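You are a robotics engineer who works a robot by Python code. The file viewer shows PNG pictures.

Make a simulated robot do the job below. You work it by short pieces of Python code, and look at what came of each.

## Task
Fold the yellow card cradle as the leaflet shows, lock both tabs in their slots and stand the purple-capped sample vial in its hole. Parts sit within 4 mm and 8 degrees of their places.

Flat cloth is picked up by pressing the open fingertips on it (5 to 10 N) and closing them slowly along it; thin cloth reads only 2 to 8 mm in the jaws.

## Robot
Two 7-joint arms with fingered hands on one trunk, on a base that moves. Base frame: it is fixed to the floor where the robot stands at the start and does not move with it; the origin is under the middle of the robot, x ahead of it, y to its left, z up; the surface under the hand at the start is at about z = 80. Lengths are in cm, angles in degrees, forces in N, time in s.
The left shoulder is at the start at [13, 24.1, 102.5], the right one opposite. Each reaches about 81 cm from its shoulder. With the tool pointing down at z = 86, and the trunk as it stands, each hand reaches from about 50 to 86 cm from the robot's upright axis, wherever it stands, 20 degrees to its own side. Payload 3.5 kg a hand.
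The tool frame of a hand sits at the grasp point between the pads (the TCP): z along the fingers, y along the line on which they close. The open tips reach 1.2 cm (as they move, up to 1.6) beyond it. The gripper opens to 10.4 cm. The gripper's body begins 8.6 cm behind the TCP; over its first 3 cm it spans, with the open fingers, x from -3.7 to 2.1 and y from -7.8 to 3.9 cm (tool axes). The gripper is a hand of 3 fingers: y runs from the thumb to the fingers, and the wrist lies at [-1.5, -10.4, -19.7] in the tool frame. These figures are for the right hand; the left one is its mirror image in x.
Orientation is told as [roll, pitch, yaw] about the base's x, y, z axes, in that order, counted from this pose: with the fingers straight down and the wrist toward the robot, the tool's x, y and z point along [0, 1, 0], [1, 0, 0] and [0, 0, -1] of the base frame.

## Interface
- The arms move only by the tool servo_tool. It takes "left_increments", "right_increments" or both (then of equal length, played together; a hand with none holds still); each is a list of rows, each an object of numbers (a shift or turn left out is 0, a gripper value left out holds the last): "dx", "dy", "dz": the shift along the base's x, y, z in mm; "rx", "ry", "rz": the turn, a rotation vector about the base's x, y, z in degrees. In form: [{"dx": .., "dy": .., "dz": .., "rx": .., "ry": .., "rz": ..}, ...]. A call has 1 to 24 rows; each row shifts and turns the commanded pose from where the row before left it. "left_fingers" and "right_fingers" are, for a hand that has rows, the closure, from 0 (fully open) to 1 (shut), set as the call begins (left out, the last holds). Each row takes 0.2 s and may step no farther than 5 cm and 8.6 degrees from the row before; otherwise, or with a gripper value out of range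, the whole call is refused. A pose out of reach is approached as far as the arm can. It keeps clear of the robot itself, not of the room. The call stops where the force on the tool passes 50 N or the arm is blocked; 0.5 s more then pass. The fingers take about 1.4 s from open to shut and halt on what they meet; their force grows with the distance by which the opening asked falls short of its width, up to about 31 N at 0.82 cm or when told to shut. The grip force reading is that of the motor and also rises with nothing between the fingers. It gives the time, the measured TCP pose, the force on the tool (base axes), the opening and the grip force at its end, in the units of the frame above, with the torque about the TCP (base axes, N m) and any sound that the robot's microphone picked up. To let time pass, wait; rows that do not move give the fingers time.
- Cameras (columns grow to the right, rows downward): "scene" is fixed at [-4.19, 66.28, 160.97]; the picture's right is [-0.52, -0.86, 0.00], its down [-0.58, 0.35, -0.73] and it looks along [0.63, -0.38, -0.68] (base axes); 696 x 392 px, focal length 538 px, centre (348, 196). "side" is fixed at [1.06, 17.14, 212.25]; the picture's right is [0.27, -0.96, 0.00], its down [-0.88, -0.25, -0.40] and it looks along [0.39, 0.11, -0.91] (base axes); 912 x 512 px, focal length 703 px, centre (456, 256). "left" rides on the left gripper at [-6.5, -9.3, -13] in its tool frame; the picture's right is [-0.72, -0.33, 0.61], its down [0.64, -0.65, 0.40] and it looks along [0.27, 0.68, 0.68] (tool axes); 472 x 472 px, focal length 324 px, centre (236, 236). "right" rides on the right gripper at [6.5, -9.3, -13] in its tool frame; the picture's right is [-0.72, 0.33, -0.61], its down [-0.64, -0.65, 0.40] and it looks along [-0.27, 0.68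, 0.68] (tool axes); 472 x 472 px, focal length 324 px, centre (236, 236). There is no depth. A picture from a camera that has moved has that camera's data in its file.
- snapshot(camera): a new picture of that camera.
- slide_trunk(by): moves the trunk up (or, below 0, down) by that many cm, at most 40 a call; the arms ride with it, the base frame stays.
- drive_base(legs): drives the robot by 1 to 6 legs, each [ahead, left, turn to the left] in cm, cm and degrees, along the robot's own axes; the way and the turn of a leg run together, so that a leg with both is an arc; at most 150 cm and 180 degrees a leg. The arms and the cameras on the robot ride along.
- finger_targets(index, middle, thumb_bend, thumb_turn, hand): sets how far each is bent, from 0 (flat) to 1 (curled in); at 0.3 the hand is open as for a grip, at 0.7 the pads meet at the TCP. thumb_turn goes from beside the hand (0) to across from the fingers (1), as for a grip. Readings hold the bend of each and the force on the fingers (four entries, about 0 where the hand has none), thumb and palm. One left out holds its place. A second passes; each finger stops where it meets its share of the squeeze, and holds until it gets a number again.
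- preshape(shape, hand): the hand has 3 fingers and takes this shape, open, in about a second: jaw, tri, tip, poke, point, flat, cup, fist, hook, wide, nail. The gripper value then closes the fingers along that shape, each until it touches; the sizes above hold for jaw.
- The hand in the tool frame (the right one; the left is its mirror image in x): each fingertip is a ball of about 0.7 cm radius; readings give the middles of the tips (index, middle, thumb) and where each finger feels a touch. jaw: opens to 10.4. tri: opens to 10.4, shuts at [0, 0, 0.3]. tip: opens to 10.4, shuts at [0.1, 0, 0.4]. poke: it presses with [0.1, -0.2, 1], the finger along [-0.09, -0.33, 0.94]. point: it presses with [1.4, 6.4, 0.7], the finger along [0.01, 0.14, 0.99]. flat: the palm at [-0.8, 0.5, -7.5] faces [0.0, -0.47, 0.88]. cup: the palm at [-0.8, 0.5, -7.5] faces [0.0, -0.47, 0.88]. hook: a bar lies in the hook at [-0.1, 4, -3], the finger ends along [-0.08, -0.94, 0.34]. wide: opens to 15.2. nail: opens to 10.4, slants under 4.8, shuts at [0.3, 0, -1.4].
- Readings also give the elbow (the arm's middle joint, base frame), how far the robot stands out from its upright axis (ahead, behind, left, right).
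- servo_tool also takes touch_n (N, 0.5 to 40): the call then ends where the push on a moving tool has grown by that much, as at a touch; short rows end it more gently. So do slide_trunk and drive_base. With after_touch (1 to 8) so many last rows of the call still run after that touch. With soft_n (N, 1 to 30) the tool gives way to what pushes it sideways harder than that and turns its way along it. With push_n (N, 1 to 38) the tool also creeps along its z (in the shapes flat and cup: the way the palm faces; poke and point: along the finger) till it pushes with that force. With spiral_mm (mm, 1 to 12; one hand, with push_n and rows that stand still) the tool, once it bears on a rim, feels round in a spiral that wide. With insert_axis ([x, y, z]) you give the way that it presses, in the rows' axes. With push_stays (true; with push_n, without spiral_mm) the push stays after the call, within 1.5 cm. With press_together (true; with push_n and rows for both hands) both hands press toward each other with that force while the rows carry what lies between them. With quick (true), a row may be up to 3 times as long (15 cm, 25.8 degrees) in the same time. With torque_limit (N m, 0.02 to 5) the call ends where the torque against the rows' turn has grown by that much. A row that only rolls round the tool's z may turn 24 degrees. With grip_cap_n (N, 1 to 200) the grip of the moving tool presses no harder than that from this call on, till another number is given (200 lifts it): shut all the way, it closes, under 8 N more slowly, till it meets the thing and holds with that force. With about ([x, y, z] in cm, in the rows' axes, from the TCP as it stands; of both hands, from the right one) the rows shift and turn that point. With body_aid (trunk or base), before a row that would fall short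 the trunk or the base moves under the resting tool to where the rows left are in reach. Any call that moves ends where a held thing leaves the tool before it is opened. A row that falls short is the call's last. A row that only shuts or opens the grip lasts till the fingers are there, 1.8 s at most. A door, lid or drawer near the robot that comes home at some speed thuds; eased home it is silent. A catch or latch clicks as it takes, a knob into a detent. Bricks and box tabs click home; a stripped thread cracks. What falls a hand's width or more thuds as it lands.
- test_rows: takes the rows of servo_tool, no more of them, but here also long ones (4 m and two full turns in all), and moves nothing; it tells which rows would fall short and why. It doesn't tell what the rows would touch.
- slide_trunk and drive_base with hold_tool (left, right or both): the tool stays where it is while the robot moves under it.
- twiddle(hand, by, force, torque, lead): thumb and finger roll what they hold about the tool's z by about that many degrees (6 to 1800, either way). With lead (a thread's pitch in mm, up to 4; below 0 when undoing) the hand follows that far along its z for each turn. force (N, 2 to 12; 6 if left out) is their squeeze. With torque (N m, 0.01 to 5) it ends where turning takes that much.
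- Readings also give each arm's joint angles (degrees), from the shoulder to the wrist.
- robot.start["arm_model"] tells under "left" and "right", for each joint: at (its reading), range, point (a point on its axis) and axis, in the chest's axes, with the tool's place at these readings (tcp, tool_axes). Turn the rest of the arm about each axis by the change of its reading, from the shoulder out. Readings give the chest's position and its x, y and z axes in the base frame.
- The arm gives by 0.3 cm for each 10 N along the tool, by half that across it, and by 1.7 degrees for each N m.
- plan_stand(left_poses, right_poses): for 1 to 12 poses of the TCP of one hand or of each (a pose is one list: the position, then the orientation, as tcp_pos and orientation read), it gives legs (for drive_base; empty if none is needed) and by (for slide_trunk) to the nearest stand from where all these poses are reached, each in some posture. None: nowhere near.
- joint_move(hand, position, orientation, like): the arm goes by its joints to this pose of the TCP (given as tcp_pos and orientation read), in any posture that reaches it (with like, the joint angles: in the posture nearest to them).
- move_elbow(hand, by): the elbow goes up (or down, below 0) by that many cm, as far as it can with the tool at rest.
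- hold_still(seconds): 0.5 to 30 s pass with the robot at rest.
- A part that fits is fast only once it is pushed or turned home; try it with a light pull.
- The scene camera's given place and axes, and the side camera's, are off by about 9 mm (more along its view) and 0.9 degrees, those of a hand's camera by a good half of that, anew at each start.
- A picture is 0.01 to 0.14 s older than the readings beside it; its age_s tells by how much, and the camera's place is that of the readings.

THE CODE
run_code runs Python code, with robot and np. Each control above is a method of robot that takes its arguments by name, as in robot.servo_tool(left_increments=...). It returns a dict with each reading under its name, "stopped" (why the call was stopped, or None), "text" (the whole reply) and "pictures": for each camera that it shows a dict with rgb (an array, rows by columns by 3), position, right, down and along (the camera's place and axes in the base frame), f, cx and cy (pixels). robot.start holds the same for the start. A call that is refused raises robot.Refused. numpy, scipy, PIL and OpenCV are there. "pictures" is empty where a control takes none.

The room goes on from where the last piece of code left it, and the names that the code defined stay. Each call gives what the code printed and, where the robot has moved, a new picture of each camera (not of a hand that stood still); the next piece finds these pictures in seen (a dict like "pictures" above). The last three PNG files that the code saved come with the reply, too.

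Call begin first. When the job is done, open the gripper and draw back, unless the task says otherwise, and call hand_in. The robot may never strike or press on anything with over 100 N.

Request:
begin()

```text
The code runs in /workdir/runs/start0.
clock: 0.0
left_tcp_pos: [38.5, 44.19, 101.52]
left_orientation: [0.1, 0.0, 0.0]
left_force: [0.6, -1.3, -0.3]
left_moment: [-0.03, 0.0, 0.01]
left_width: 10.4
left_grip_force: 0.1
left_shape: jaw
left_bend: [0.3, 0.3, 0.3, 0.97]
left_finger forces: [0.0, 0.0, 0.0, 0.1, 0.0, 0.0]
left_fingertips: [[-0.58, 5.77, 0.21], [1.08, 5.92, 0.36], [-0.02, -5.91, 0.14]]
left_joint angles: [19.8, 77.0, 55.2, 124.1, 91.9, -111.8, 25.1]
left_elbow: [14.62, 53.95, 98.02]
right_tcp_pos: [40.64, 5.14, 112.18]
right_orientation: [0.0, 0.0, -0.1]
right_force: [-0.3, -0.2, 0.1]
right_moment: [-0.06, -0.02, -0.03]
right_width: 10.38
right_grip_force: 0.0
right_shape: jaw
right_bend: [0.3, 0.3, 0.3, 0.97]
right_finger forces: [0.0, 0.0, 0.0, 0.0, 0.0, 0.0]
right_fingertips: [[0.62, 5.8, 0.27], [-1.14, 5.88, 0.38], [-0.04, -5.86, 0.23]]
right_joint angles: [145.1, 0.5, -64.8, 93.5, -88.1, 115.1, -86.5]
right_elbow: [36.49, -21.58, 121.72]
trunk travel left (down, up): [-12.5, 62.9]
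robot x, y, heading: [0.2, -0.41, 0.0]
stands out: [48.3, 24.0, 60.5, 30.3]
chest position: [11.1, 0.01, 103.01]
chest axes: [[0.9513, 0.0, -0.3083], [0.0, 1.0, 0.0], [0.3083, 0.0, 0.9513]]
at 0 s; pictures: scene, right, left, side
```

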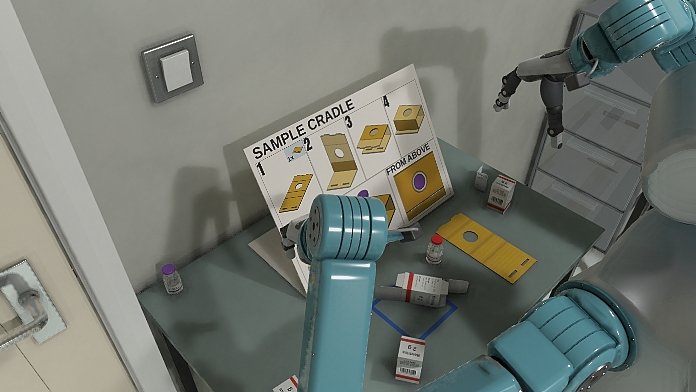

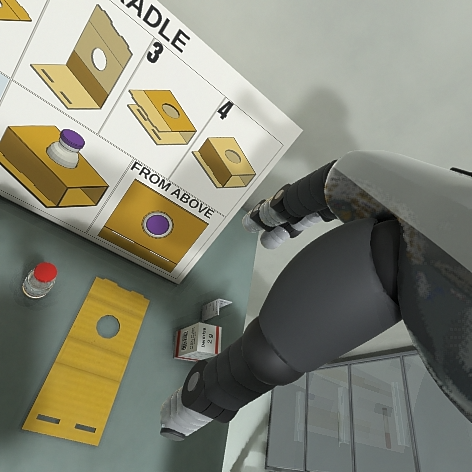

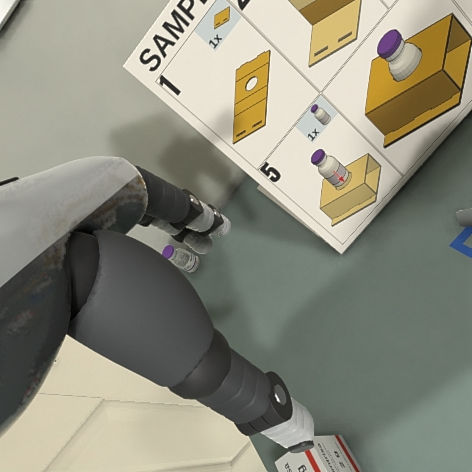

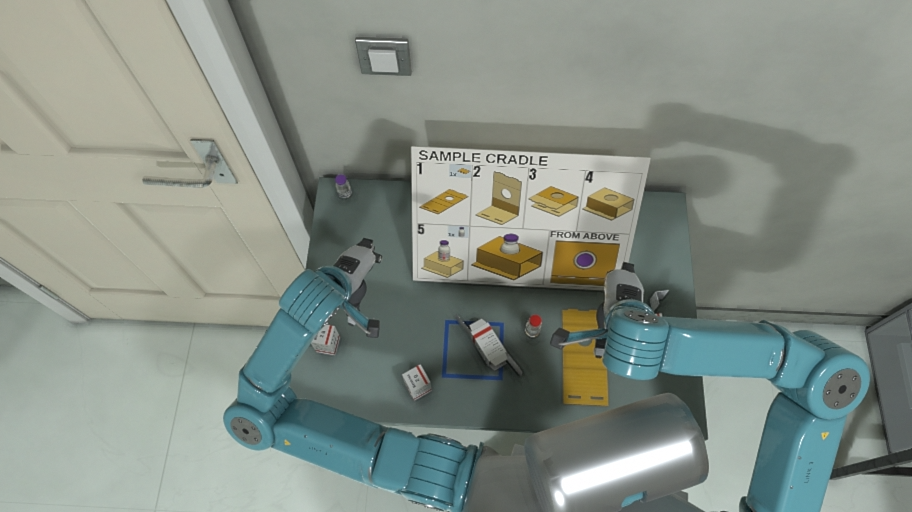

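```python
from PIL import Image
import numpy as np, os
print(os.getcwd())
P=robot.start['pictures']
for k,v in P.items():
    print(k,{a:(b if a!='rgb' else b.shape) for a,b in v.items()})
def crop(p,box,scale,name):
    im=Image.fromarray(np.asarray(p['rgb']).astype(np.uint8)).crop(box)
    im=im.resize((int(im.width*scale),int(im.height*scale)),Image.LANCZOS)
    im.save(name)
crop(P['side'],(400,135,700,420),4,'a.png')
crop(P['right'],(0,0,320,472),3,'b.png')
crop(P['left'],(120,0,472,300),3.5,'c.png')
print(robot.start['arm_model'])
print(robot.start.keys())
```

```text
/workdir/runs/start0
scene {'position': array([ -4.19,  66.28, 160.97]), 'right': array([-0.5152, -0.8571,  0.    ]), 'down': array([-0.5831,  0.3505, -0.7329]), 'along': array([ 0.6281, -0.3775, -0.6804]), 'f': 538.5, 'cx': 348.0, 'cy': 196.0, 'age_s': 0.039, 'rgb': (392, 696, 3)}
right {'position': array([ 31.45,  11.74, 125.4 ]), 'right': array([ 0.3264, -0.7186,  0.6141]), 'down': array([-0.652 , -0.6415, -0.4042]), 'along': array([ 0.6844, -0.2685, -0.6778]), 'f': 324.4, 'cx': 236.0, 'cy': 236.0, 'age_s': 0.052, 'rgb': (472, 472, 3)}
left {'position': array([ 29.28,  37.73, 114.46]), 'right': array([-0.3256, -0.7189, -0.6142]), 'down': array([-0.6518,  0.6412, -0.405 ]), 'along': array([ 0.685 ,  0.2684, -0.6774]), 'f': 324.4, 'cx': 236.0, 'cy': 236.0, 'age_s': 0.038, 'rgb': (472, 472, 3)}
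side {'position': array([  1.06,  17.14, 212.25]), 'right': array([ 0.2689, -0.9632,  0.    ]), 'down': array([-0.8809, -0.246 , -0.4043]), 'along': array([ 0.3894,  0.1087, -0.9146]), 'f': 703.4, 'cx': 456.0, 'cy': 256.0, 'age_s': 0.047, 'rgb': (512, 912, 3)}
{'left': {'at': [19.76, 77.01, 55.2, 124.12, 91.86, -111.85, 25.09], 'range': [[-66.0, 170.0], [-23.0, 147.0], [-147.0, 147.0], [2.0, 144.0], [-164.0, 164.0], [-115.0, 115.0], [-172.0, 172.0]], 'point': [[2.0, 17.35, 0.0], [2.0, 24.05, 0.0], [2.69, 32.87, -1.91], [5.06, 53.97, -3.66], [7.26, 53.08, 5.39], [10.63, 45.63, 22.46], [15.13, 45.63, 19.3]], 'axis': [[0.0, -1.0, 0.0], [0.9411, 0.0, 0.3381], [-0.076, -0.9744, 0.2116], [0.9608, -0.1283, -0.2458], [-0.1781, 0.3937, -0.9018], [-0.2435, -0.9056, -0.3472], [-0.8187, -0.0001, 0.5743]], 'slides': [False, False, False, False, False, False, False], 'tcp': [26.64, 44.12, 6.92], 'tool_axes': [[0.0, 1.0, 0.0001], [0.9513, 0.0, 0.3082], [0.3082, 0.0001, -0.9513]]}, 'right': {'at': [145.15, 0.5, -64.84, 93.52, -88.13, 115.1, -86.47], 'range': [[-66.0, 170.0], [-23.0, 147.0], [-147.0, 147.0], [2.0, 144.0], [-164.0, 164.0], [-115.0, 115.0], [-172.0, 172.0]], 'point': [[2.0, -17.35, 0.0], [2.0, -24.05, 0.0], [7.17, -24.13, 7.43], [18.24, -21.71, 25.47], [16.45, -13.53, 29.63], [9.27, 3.59, 33.39], [13.78, 3.59, 30.23]], 'axis': [[0.0, -1.0, 0.0], [0.8206, 0.0, -0.5714], [0.5714, -0.0087, 0.8206], [-0.7449, -0.4252, 0.5142], [-0.3789, 0.9039, 0.1985], [-0.5732, -0.0609, -0.8171], [0.8186, 0.0001, -0.5743]], 'slides': [False, False, False, False, False, False, False], 'tcp': [25.29, 5.1, 17.85], 'tool_axes': [[0.0003, 1.0, 0.0006], [0.9513, -0.0005, 0.3082], [0.3082, 0.0005, -0.9513]]}}
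dict_keys(['stopped', 'text', 'clock', 'left_tcp_pos', 'left_orientation', 'left_force', 'left_moment', 'left_width', 'left_grip_force', 'left_shape', 'left_bend', 'left_finger forces', 'left_fingertips', 'left_joint angles', 'left_elbow', 'right_tcp_pos', 'right_orientation', 'right_force', 'right_moment', 'right_width', 'right_grip_force', 'right_shape', 'right_bend', 'right_finger forces', 'right_fingertips', 'right_joint angles', 'right_elbow', 'trunk travel left (down, up)', 'robot x, y, heading', 'stands out', 'chest position', 'chest axes', 'pictures', 'arm_model'])
at 0 s; pictures: a.png, b.png, c.png
```

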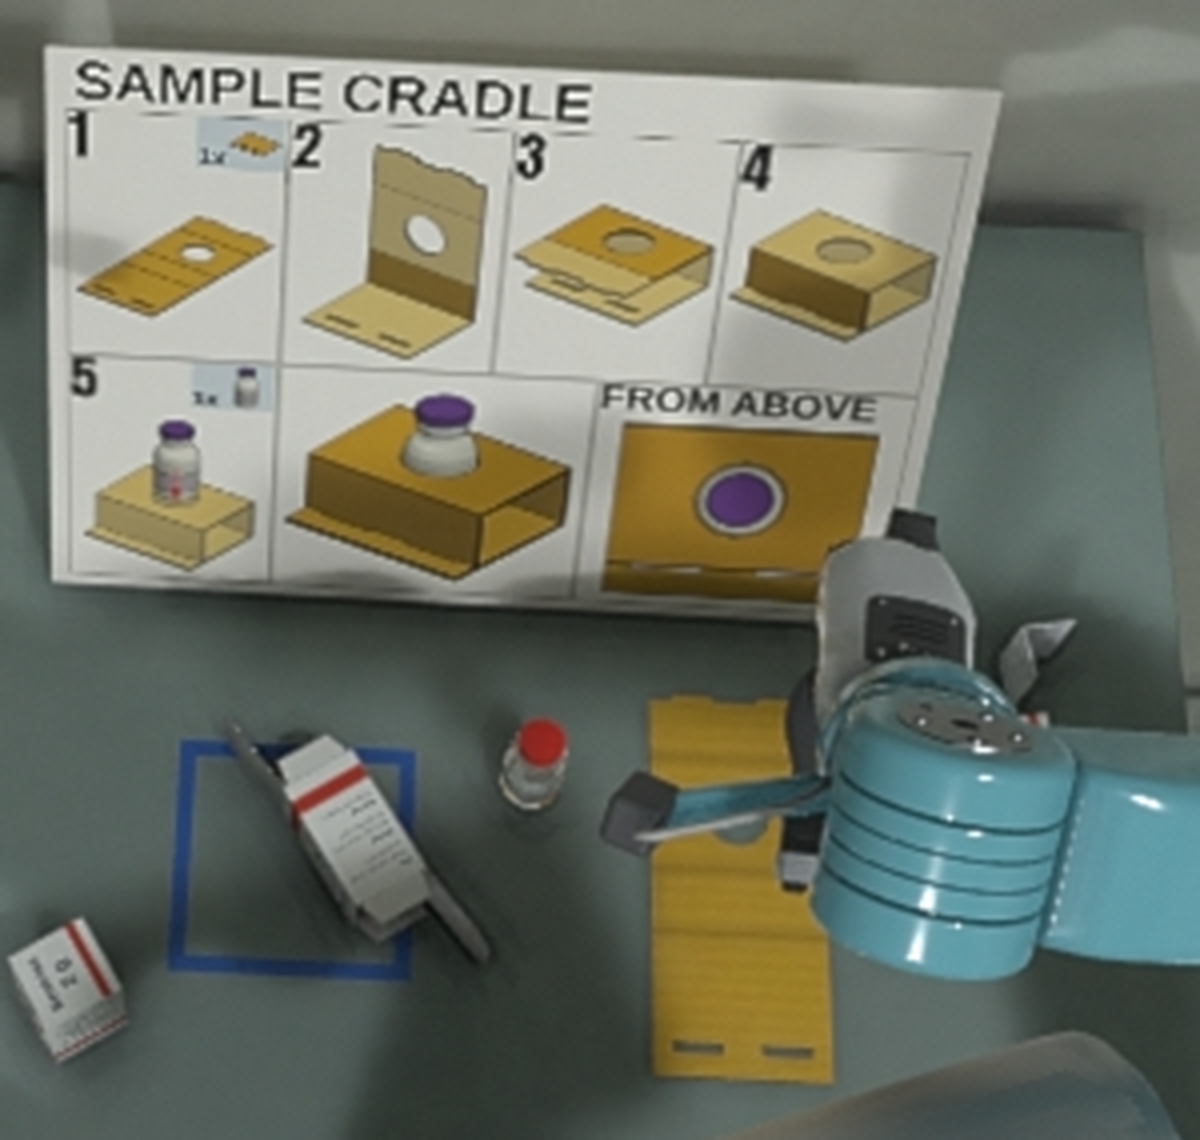

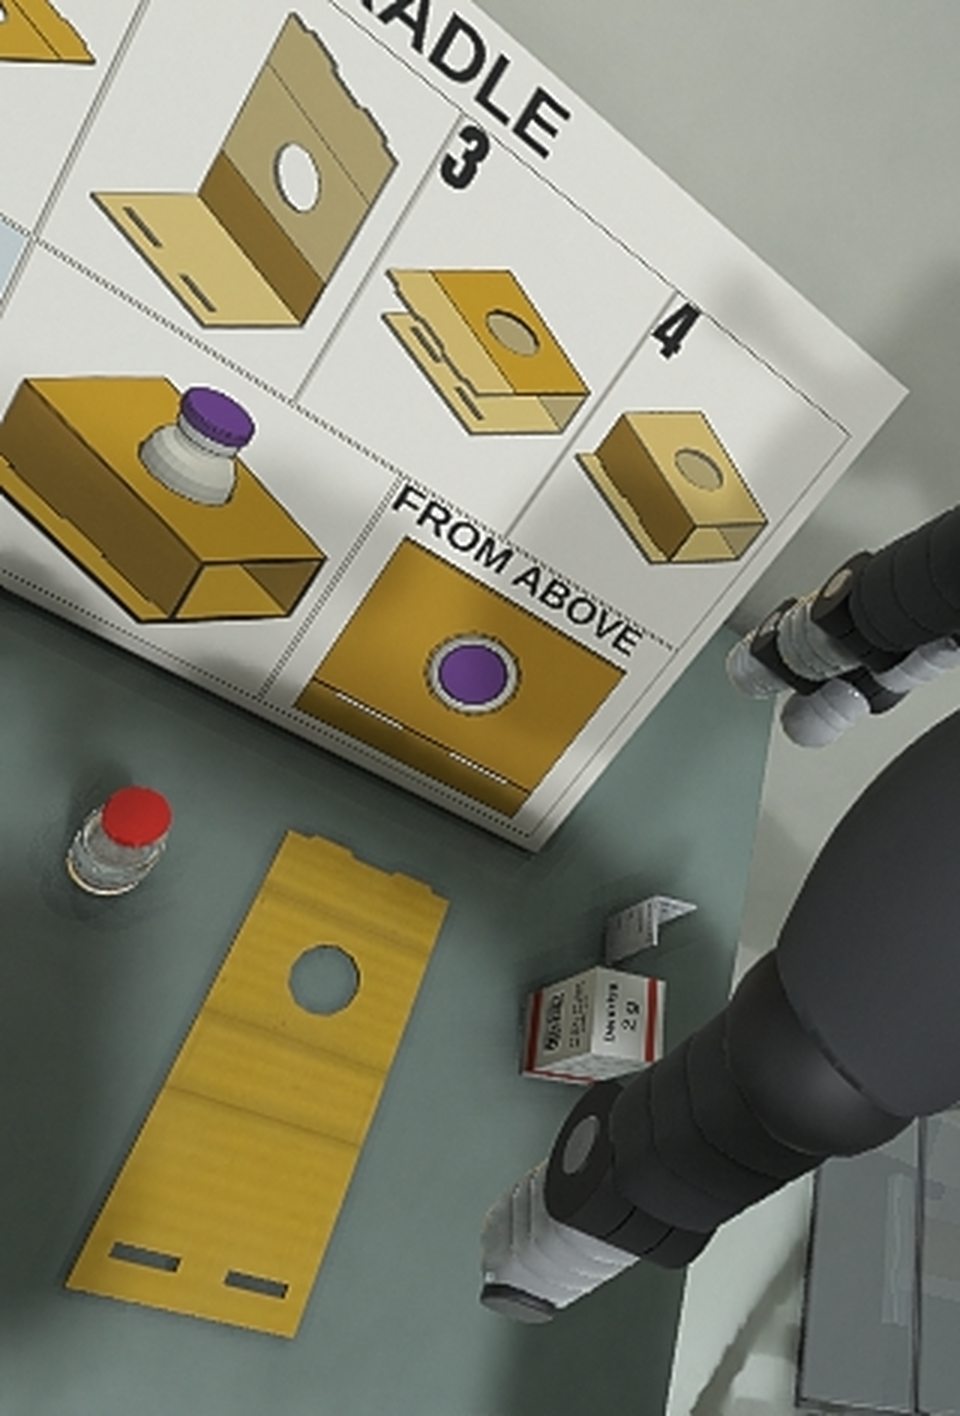

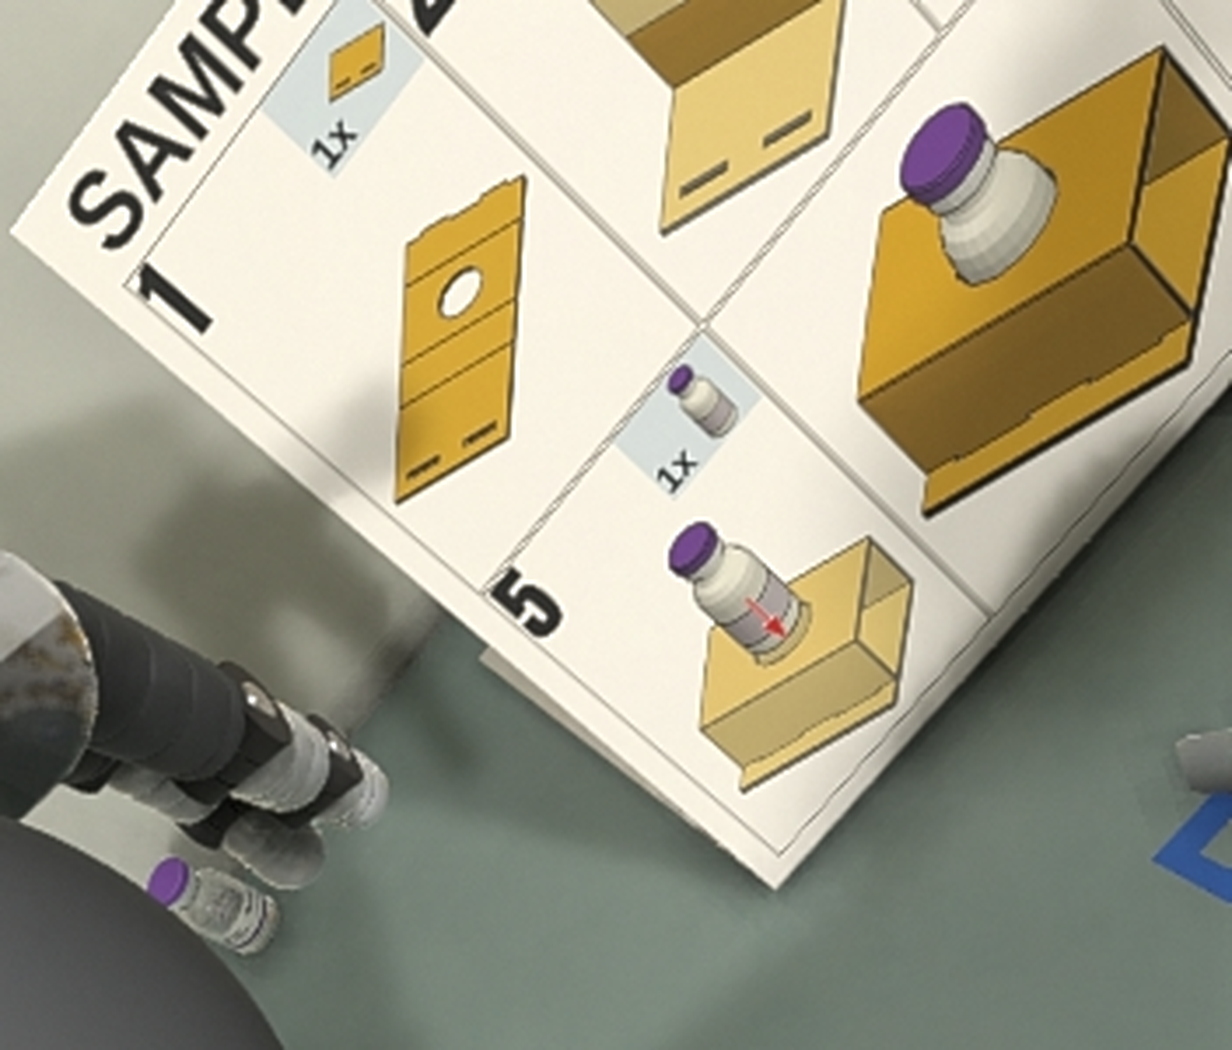

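```python
import cv2
def ray(p,u,v):
    d=np.array(p['along'])+np.array(p['right'])*(u-p['cx'])/p['f']+np.array(p['down'])*(v-p['cy'])/p['f']
    return np.array(p['position'],float),d/np.linalg.norm(d)
def onz(p,u,v,z=80):
    o,d=ray(p,u,v); return o+d*(z-o[2])/d[2]
def proj(p,X):
    X=np.asarray(X,float)-np.array(p['position'])
    zc=X@np.array(p['along'])
    return np.stack([p['cx']+p['f']*(X@np.array(p['right']))/zc,p['cy']+p['f']*(X@np.array(p['down']))/zc],-1)
def ortho(p,x0,x1,y0,y1,z=80,s=20,grid=5):
    # up=+x, right=-y
    W=int((y1-y0)*s);H=int((x1-x0)*s)
    yy=y1-(np.arange(W)+.5)/s; xx=x1-(np.arange(H)+.5)/s
    Y,X=np.meshgrid(yy,xx)
    uv=proj(p,np.stack([X,Y,np.full_like(X,z)],-1))
    im=cv2.remap(np.ascontiguousarray(p['rgb']).astype(np.uint8),(uv[...,0]-.5).astype(np.float32),(uv[...,1]-.5).astype(np.float32),cv2.INTER_CUBIC)
    if grid:
        ov=im.copy()
        for x in np.arange(np.ceil(x0/grid)*grid,x1,grid):
            r=int((x1-x)*s); cv2.line(ov,(0,r),(W,r),(255,255,255),1); cv2.putText(im,'%g'%x,(2,r-2),0,.45,(255,0,0),1)
        for y in np.arange(np.ceil(y0/grid)*grid,y1,grid):
            c=int((y1-y)*s); cv2.line(ov,(c,0),(c,H),(255,255,255),1); cv2.putText(im,'%g'%y,(c+2,12),0,.45,(255,0,0),1)
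        im=cv2.addWeighted(im,.75,ov,.25,0)
    return im
def save(im,n): Image.fromarray(im).save(n)
save(ortho(P['side'],5,80,-30,70,s=11),'a.png')
save(ortho(P['right'],15,55,-25,15,s=25),'b.png')
save(ortho(P['scene'],5,80,-30,70,s=11),'c.png')
```

```text
at 0 s; pictures: a.png, b.png, c.png
```

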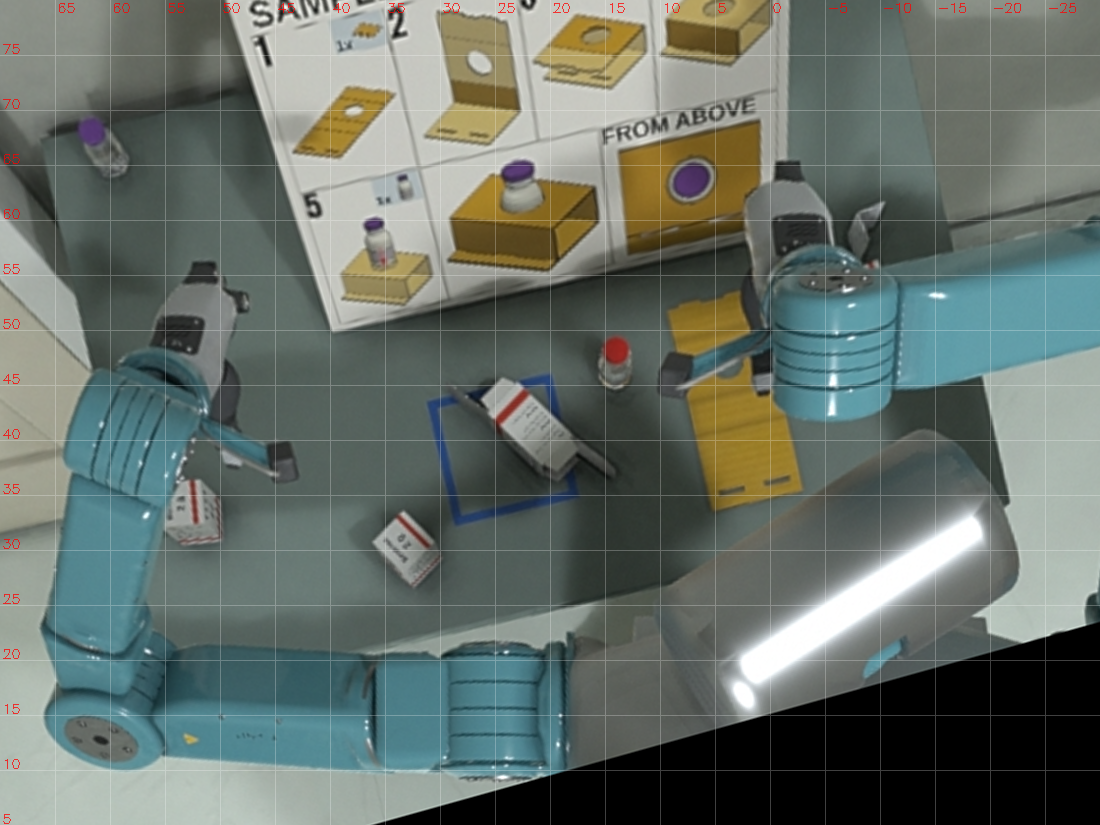

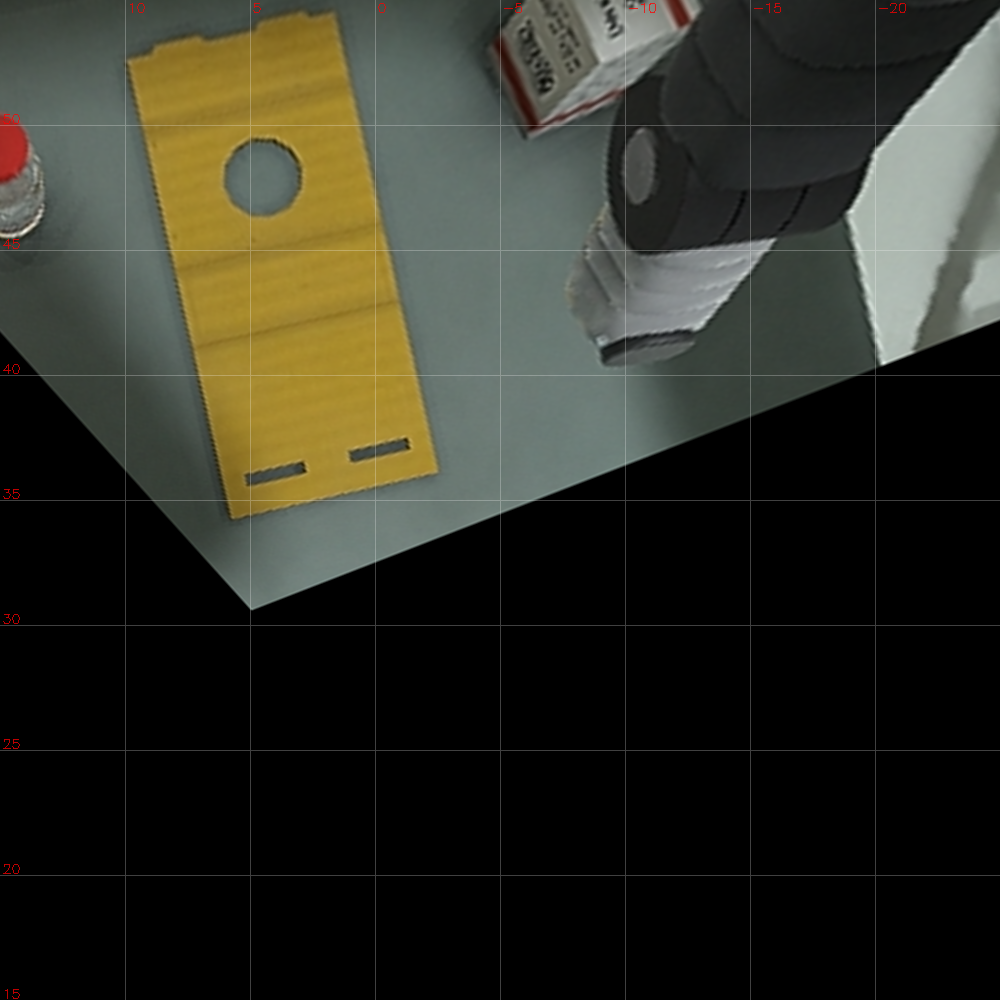

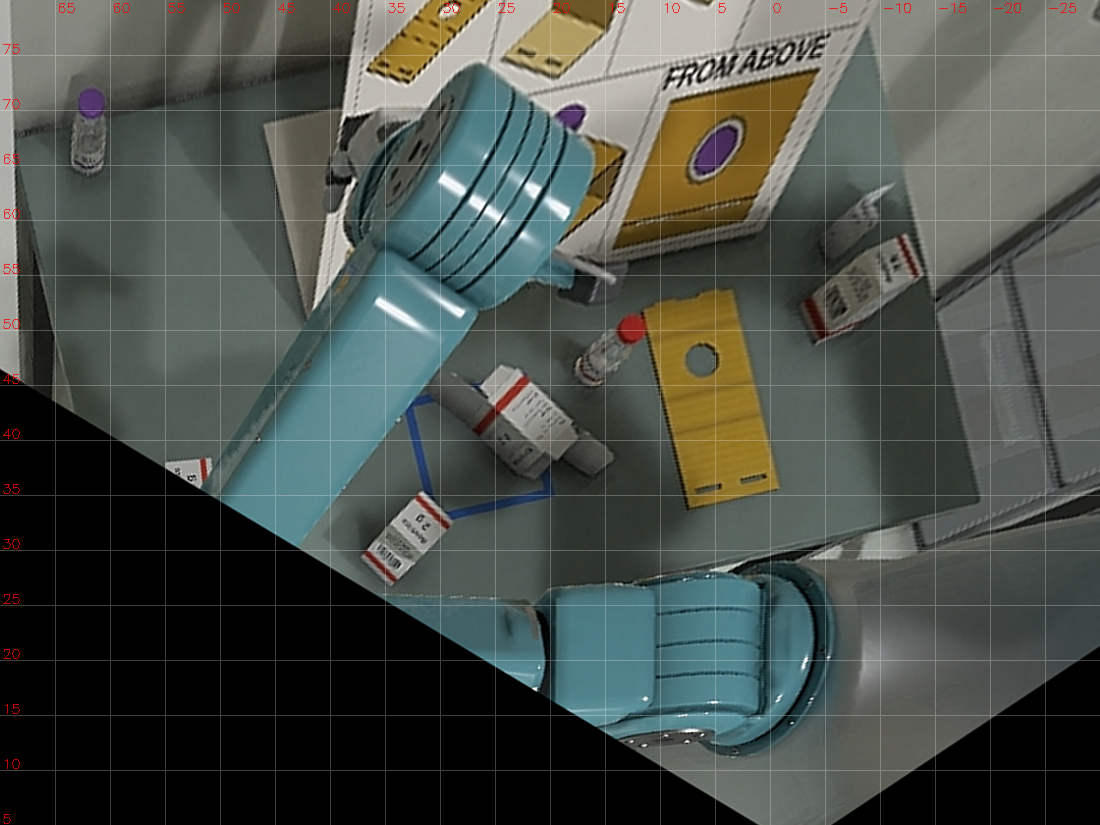

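```python
print(robot.plan_stand(right_poses=[[38,2,82,0,0,13],[54,6,82,0,0,13]],left_poses=[[38,5,82,0,0,-40]])['text'])
print(robot.plan_stand(right_poses=[[38,2,82,0,0,13],[54,6,82,0,0,13]])['text'])
print(robot.plan_stand(right_poses=[[38,2,82,0,0,103],[54,6,82,0,0,103]])['text'])
r=robot.test_rows(right_increments=[dict(dz=-150),dict(dz=-100)])
print(r['text'])
crop(P['right'],(150,180,350,450),4.5,'a.png')
crop(P['right'],(10,265,170,455),6,'b.png')
crop(P['scene'],(360,140,620,340),5,'c.png')
```

```text
legs: []
by: 10.0
legs: []
by: 0.0
legs: []
by: -10.0
every row is in reach
right fingertips at the last pose, as now bent (base frame): [[46.5, 5.7, 87.0], [46.6, 4.0, 86.9], [34.8, 5.1, 87.1]]
at 0 s; pictures: scene, side, a.png, b.png, c.png
```

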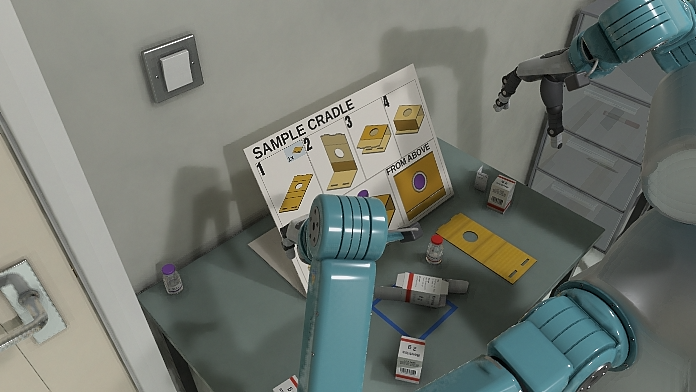

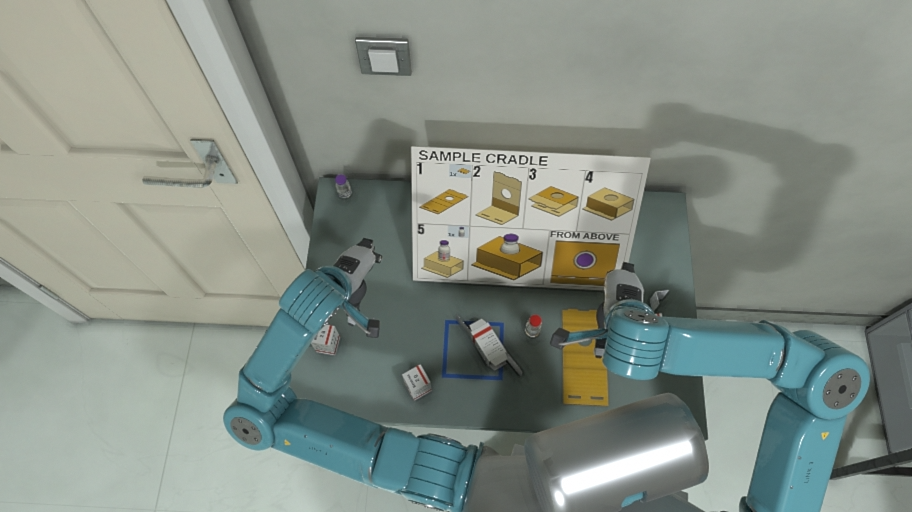

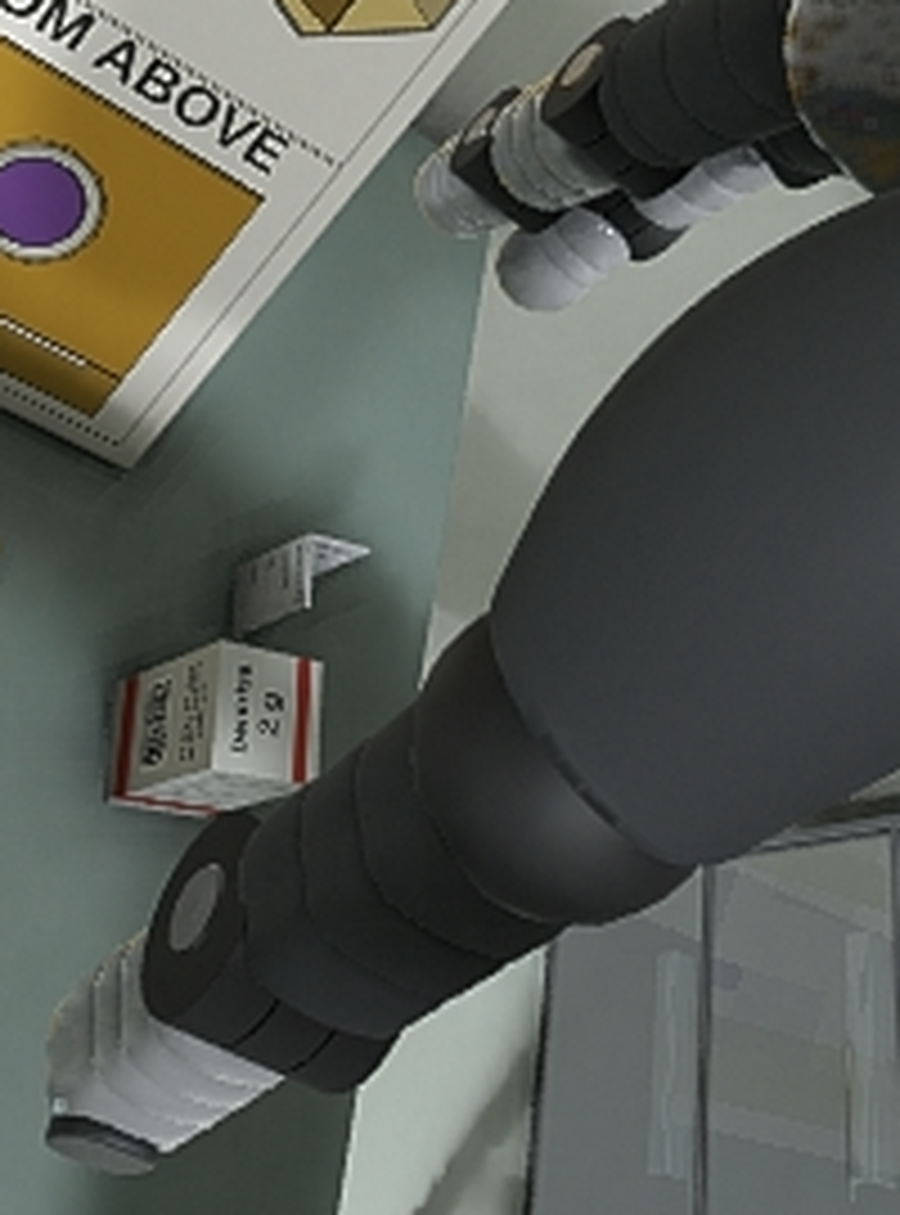

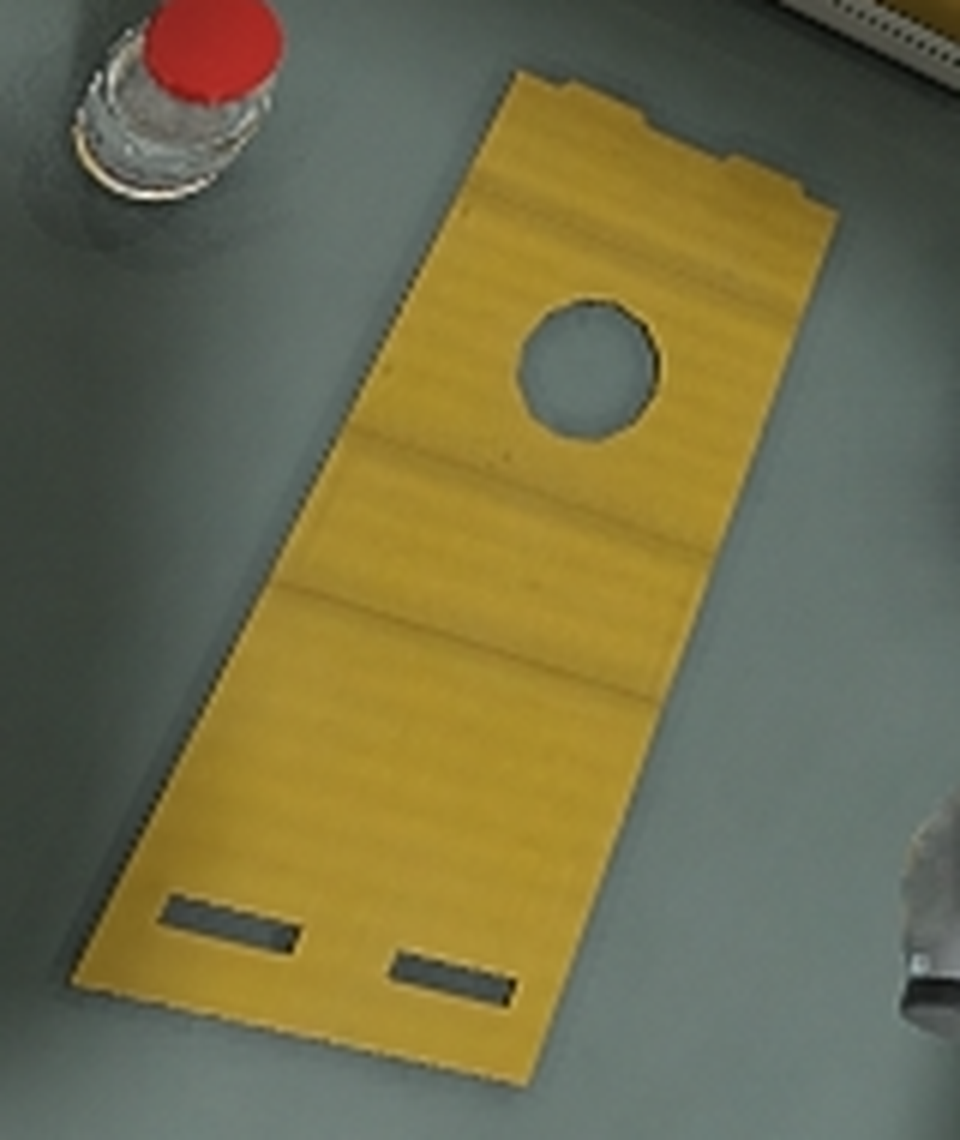

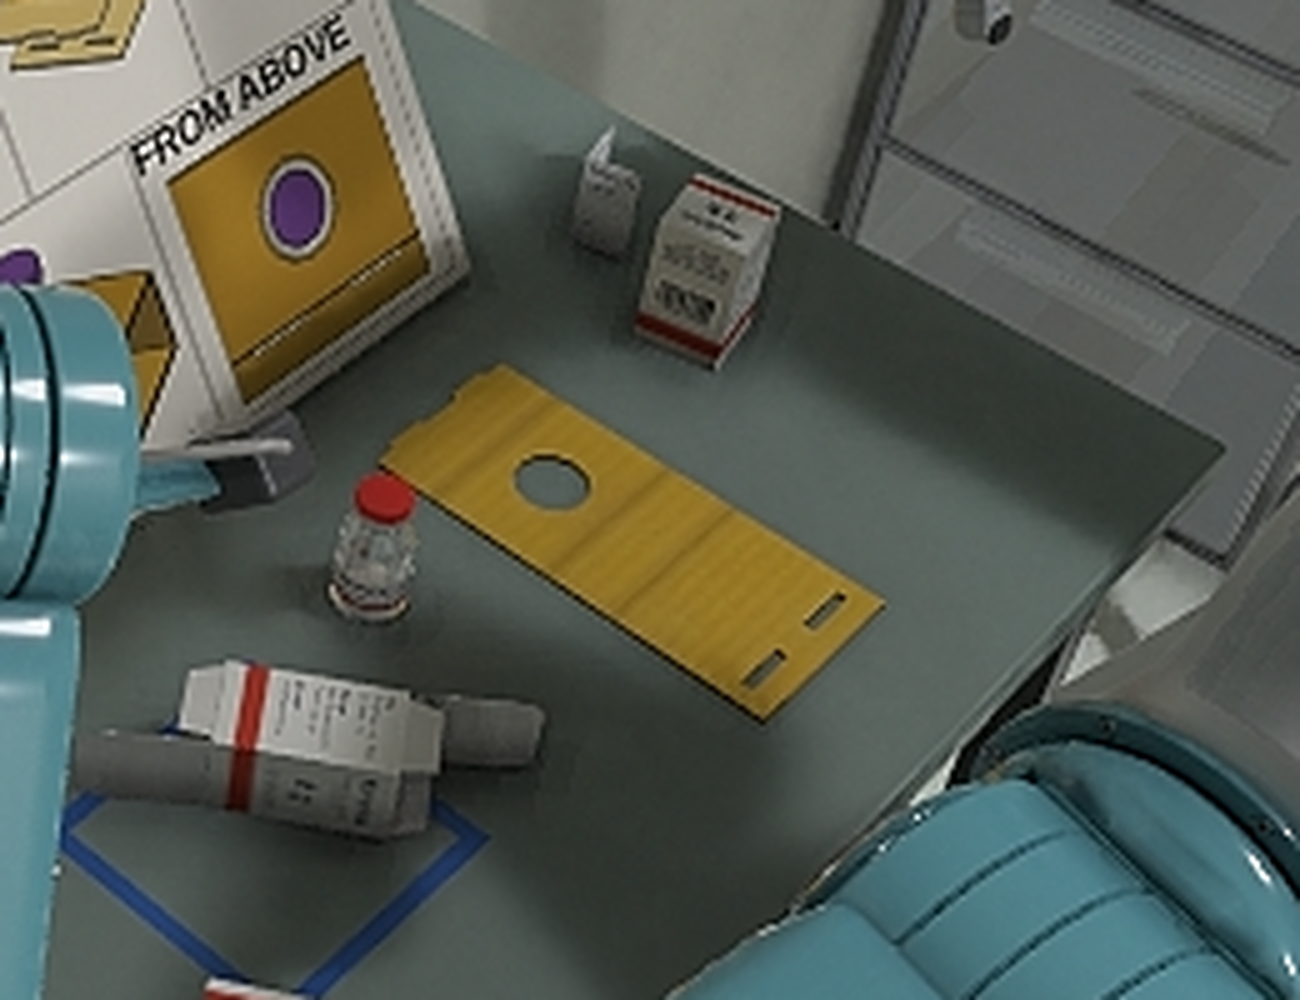

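```python
from scipy.spatial.transform import Rotation as Rot
R0=np.array([[0,1,0],[1,0,0],[0,0,-1]],float).T
def o2R(o): return Rot.from_euler('xyz',o,degrees=True).as_matrix()@R0
def R2o(R): return Rot.from_matrix(R@R0.T).as_euler('xyz',degrees=True)
S={}
def upd(r):
    for k,v in r.items():
        if k not in('pictures',): S[k]=v
    return r
upd(robot.start)
def pose(h): return np.array(S[h+'_tcp_pos'],float),o2R(S[h+'_orientation'])
def show(h,r=None):
    print(h,'pos',S[h+'_tcp_pos'],'ori',S[h+'_orientation'],'F',S[h+'_force'],'M',S[h+'_moment'],'w',S[h+'_width'],'ff',S[h+'_finger forces'],'q',S[h+'_joint angles'],'elb',S[h+'_elbow'],'stopped',S['stopped'])
r=upd(robot.slide_trunk(by=10)); print(r['text'])
r=upd(robot.drive_base(legs=[[-12,-8,0],[0,0,13]])); print(r['text'])
```

```text
clock: 1.8
left_tcp_pos: [38.66, 44.1, 111.37]
left_orientation: [0.0, 0.4, 0.0]
left_force: [-0.4, -0.6, -0.9]
left_moment: [0.02, -0.02, 0.0]
left_width: 10.4
left_grip_force: 0.1
left_shape: jaw
left_bend: [0.3, 0.3, 0.3, 0.97]
left_finger forces: [0.0, 0.1, 0.0, 0.1, 0.0, 0.0]
left_fingertips: [[-0.58, 5.77, 0.21], [1.08, 5.92, 0.36], [-0.02, -5.91, 0.14]]
left_joint angles: [26.9, 80.0, 34.6, 119.3, 88.1, -106.0, 24.3]
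left_elbow: [12.24, 54.16, 109.76]
right_tcp_pos: [40.78, 5.04, 122.27]
right_orientation: [-0.1, 0.1, 0.0]
right_force: [-0.1, 0.8, 0.3]
right_moment: [-0.01, 0.0, -0.02]
right_width: 10.38
right_grip_force: 0.1
right_shape: jaw
right_bend: [0.3, 0.3, 0.3, 0.97]
right_finger forces: [0.0, 0.0, 0.0, 0.0, 0.0, 0.1]
right_fingertips: [[0.62, 5.8, 0.27], [-1.14, 5.88, 0.38], [-0.04, -5.86, 0.23]]
right_joint angles: [139.1, 2.1, -70.5, 88.3, -89.6, 109.6, -93.6]
right_elbow: [32.19, -22.68, 131.71]
trunk travel left (down, up): [-22.5, 52.9]
robot x, y, heading: [0.21, -0.41, 0.0]
stands out: [48.4, 24.0, 60.6, 30.3]
chest position: [7.05, -0.05, 113.07]
chest axes: [[0.9804, 0.0, -0.1969], [0.0, 1.0, 0.0001], [0.1969, -0.0001, 0.9804]]
clock: 4.2
left_tcp_pos: [16.0, 43.65, 111.46]
left_orientation: [0.0, 0.1, 12.8]
left_force: [0.2, 0.8, 0.1]
left_moment: [-0.01, -0.04, 0.05]
left_width: 10.4
left_grip_force: 0.0
left_shape: jaw
left_bend: [0.3, 0.3, 0.3, 0.97]
left_finger forces: [0.0, 0.0, 0.1, 0.1, 0.1, 0.0]
left_fingertips: [[-0.58, 5.77, 0.21], [1.08, 5.92, 0.36], [-0.02, -5.91, 0.14]]
left_joint angles: [27.0, 80.0, 34.8, 119.3, 88.2, -106.1, 24.3]
left_elbow: [-11.94, 47.64, 109.43]
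right_tcp_pos: [26.62, 6.09, 122.32]
right_orientation: [-0.2, 0.1, 12.7]
right_force: [-0.3, 0.5, 0.6]
right_moment: [-0.02, -0.03, 0.01]
right_width: 10.38
right_grip_force: 0.0
right_shape: jaw
right_bend: [0.3, 0.3, 0.3, 0.97]
right_finger forces: [0.0, 0.1, 0.0, 0.1, 0.1, 0.0]
right_fingertips: [[0.62, 5.8, 0.27], [-1.14, 5.88, 0.38], [-0.04, -5.86, 0.23]]
right_joint angles: [139.1, 2.0, -70.5, 88.4, -89.6, 109.6, -93.5]
right_elbow: [24.5, -22.62, 132.01]
trunk travel left (down, up): [-22.4, 53.0]
robot x, y, heading: [-11.68, -7.41, 12.7]
stands out: [48.3, 24.0, 60.7, 30.2]
chest position: [-4.99, -6.42, 113.13]
chest axes: [[0.9562, 0.2172, -0.1963], [-0.2216, 0.9751, -0.0002], [0.1914, 0.0436, 0.9806]]
at 4 s; pictures: scene, right, left, side
```

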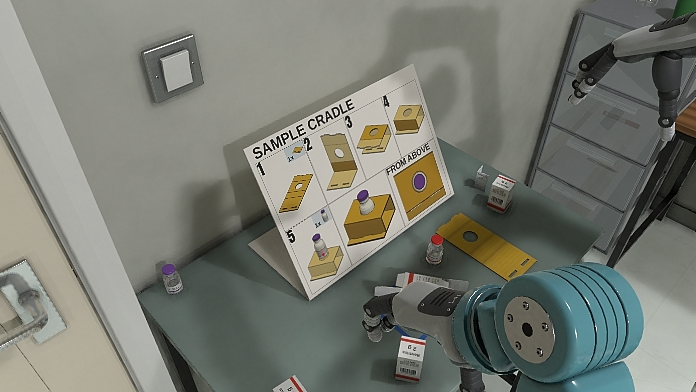

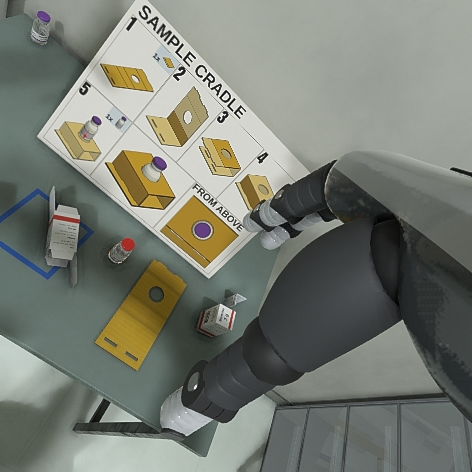

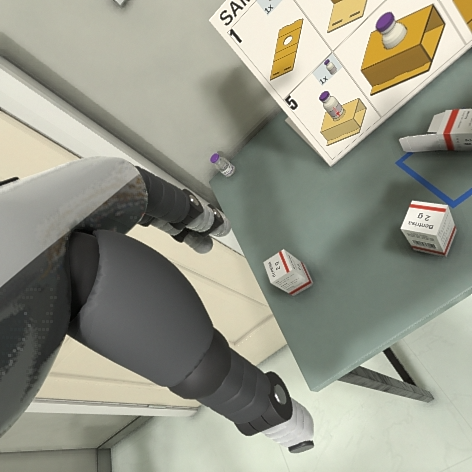

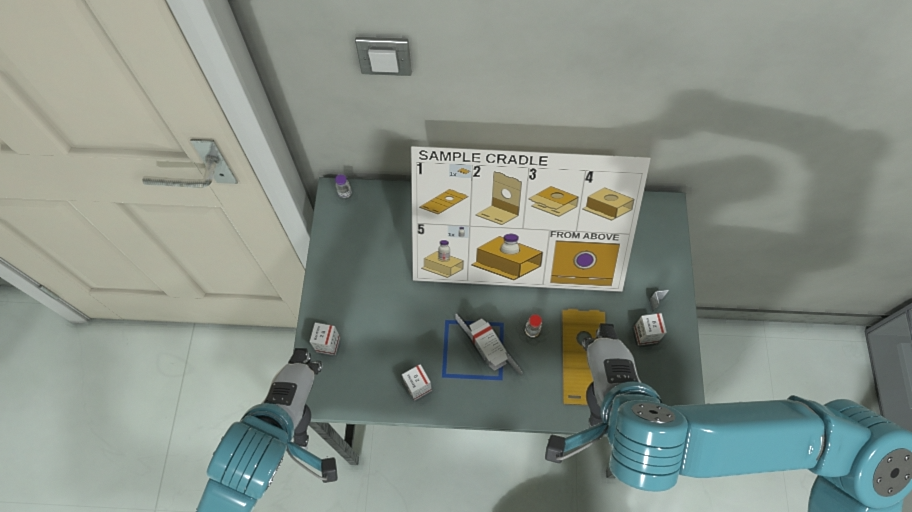

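```python
REF={k:dict(v) for k,v in seen.items()}
AM=robot.start['arm_model']
def chest():
    return np.array(S['chest position'],float),np.array(S['chest axes'],float).T
def fk(h,q,ch=None):
    m=AM[h]; c,Rc=ch if ch is not None else chest()
    R=np.eye(3);t=np.zeros(3);pts=[];axs=[]
    for i in range(7):
        p=np.array(m['point'][i]);a=np.array(m['axis'][i]);a=a/np.linalg.norm(a)
        pts.append(c+Rc@(R@p+t));axs.append(Rc@R@a)
        Ri=Rot.from_rotvec(a*np.radians(q[i]-m['at'][i])).as_matrix()
        t=R@(p-Ri@p)+t;R=R@Ri
    return c+Rc@(R@np.array(m['tcp'])+t),Rc@R@np.array(m['tool_axes']).T,np.array(pts),np.array(axs)
for h in('left','right'):
    p,R,pts,axs=fk(h,S[h+'_joint angles']);print(p,S[h+'_tcp_pos'],R2o(R),pts[3],S[h+'_elbow'],R.T@(pts[5]-p),R.T@axs[6])
ims=[]
for sh in('nail','point','poke','hook'):
    r=upd(robot.preshape(shape=sh,hand='right'))
    print(sh,S['right_fingertips'],S['right_bend'],S['right_width'])
    ims.append(robot.snapshot(camera='right')['pictures']['right']['rgb'])
    if sh=='nail':
        for f in (0.6,1.0):
            r=upd(robot.servo_tool(right_increments=[{}],right_fingers=f))
            print(sh,f,S['right_fingertips'],S['right_bend'],S['right_width'],S['right_tcp_pos'])
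            ims.append(r['pictures']['right']['rgb'])
        upd(robot.servo_tool(right_increments=[{}],right_fingers=0))
save(cv2.resize(np.vstack([np.hstack(ims[:3]),np.hstack(ims[3:])]),None,fx=1.1,fy=1.1),'a.png')
```

```text
[ 15.94336867  43.58874572 111.59165747] [16.0, 43.65, 111.46] [-3.99296974e-03  1.18928128e-01  1.28024539e+01] [-11.88081362  47.42699236 109.87888649] [-11.94, 47.64, 109.43] [  1.51070471 -10.44109832 -19.71925999] [-5.96164004e-05 -6.01811586e-01 -7.98700203e-01]
[ 26.64009505   5.99853231 122.38296795] [26.62, 6.09, 122.32] [-0.12488632  0.13754589 12.88407658] [ 24.61305459 -22.65528791 132.02891756] [24.5, -22.62, 132.01] [ -1.50575319 -10.44953769 -19.72355283] [1.83142036e-05 6.01765779e-01 7.98734721e-01]
nail [[0.11, 5.74, 0.34], [-0.93, -0.41, -4.61], [-0.04, -5.86, 0.23]] [0.31, 0.92, 0.3, 0.97] 10.32
nail 0.6 [[0.12, 2.81, -1.43], [-0.88, -0.25, -4.61], [0.14, -2.93, -1.49]] [0.64, 0.93, 0.4, 1.0] 4.23 [26.63, 6.08, 122.32]
Traceback (most recent call last):
  File "code5", line 26, in <module>
    ims.append(r['pictures']['right']['rgb'])
               ~~~~~~~~~~~~~^^^^^^^^^
KeyError: 'right'
at 7 s; pictures: scene, right, side
```

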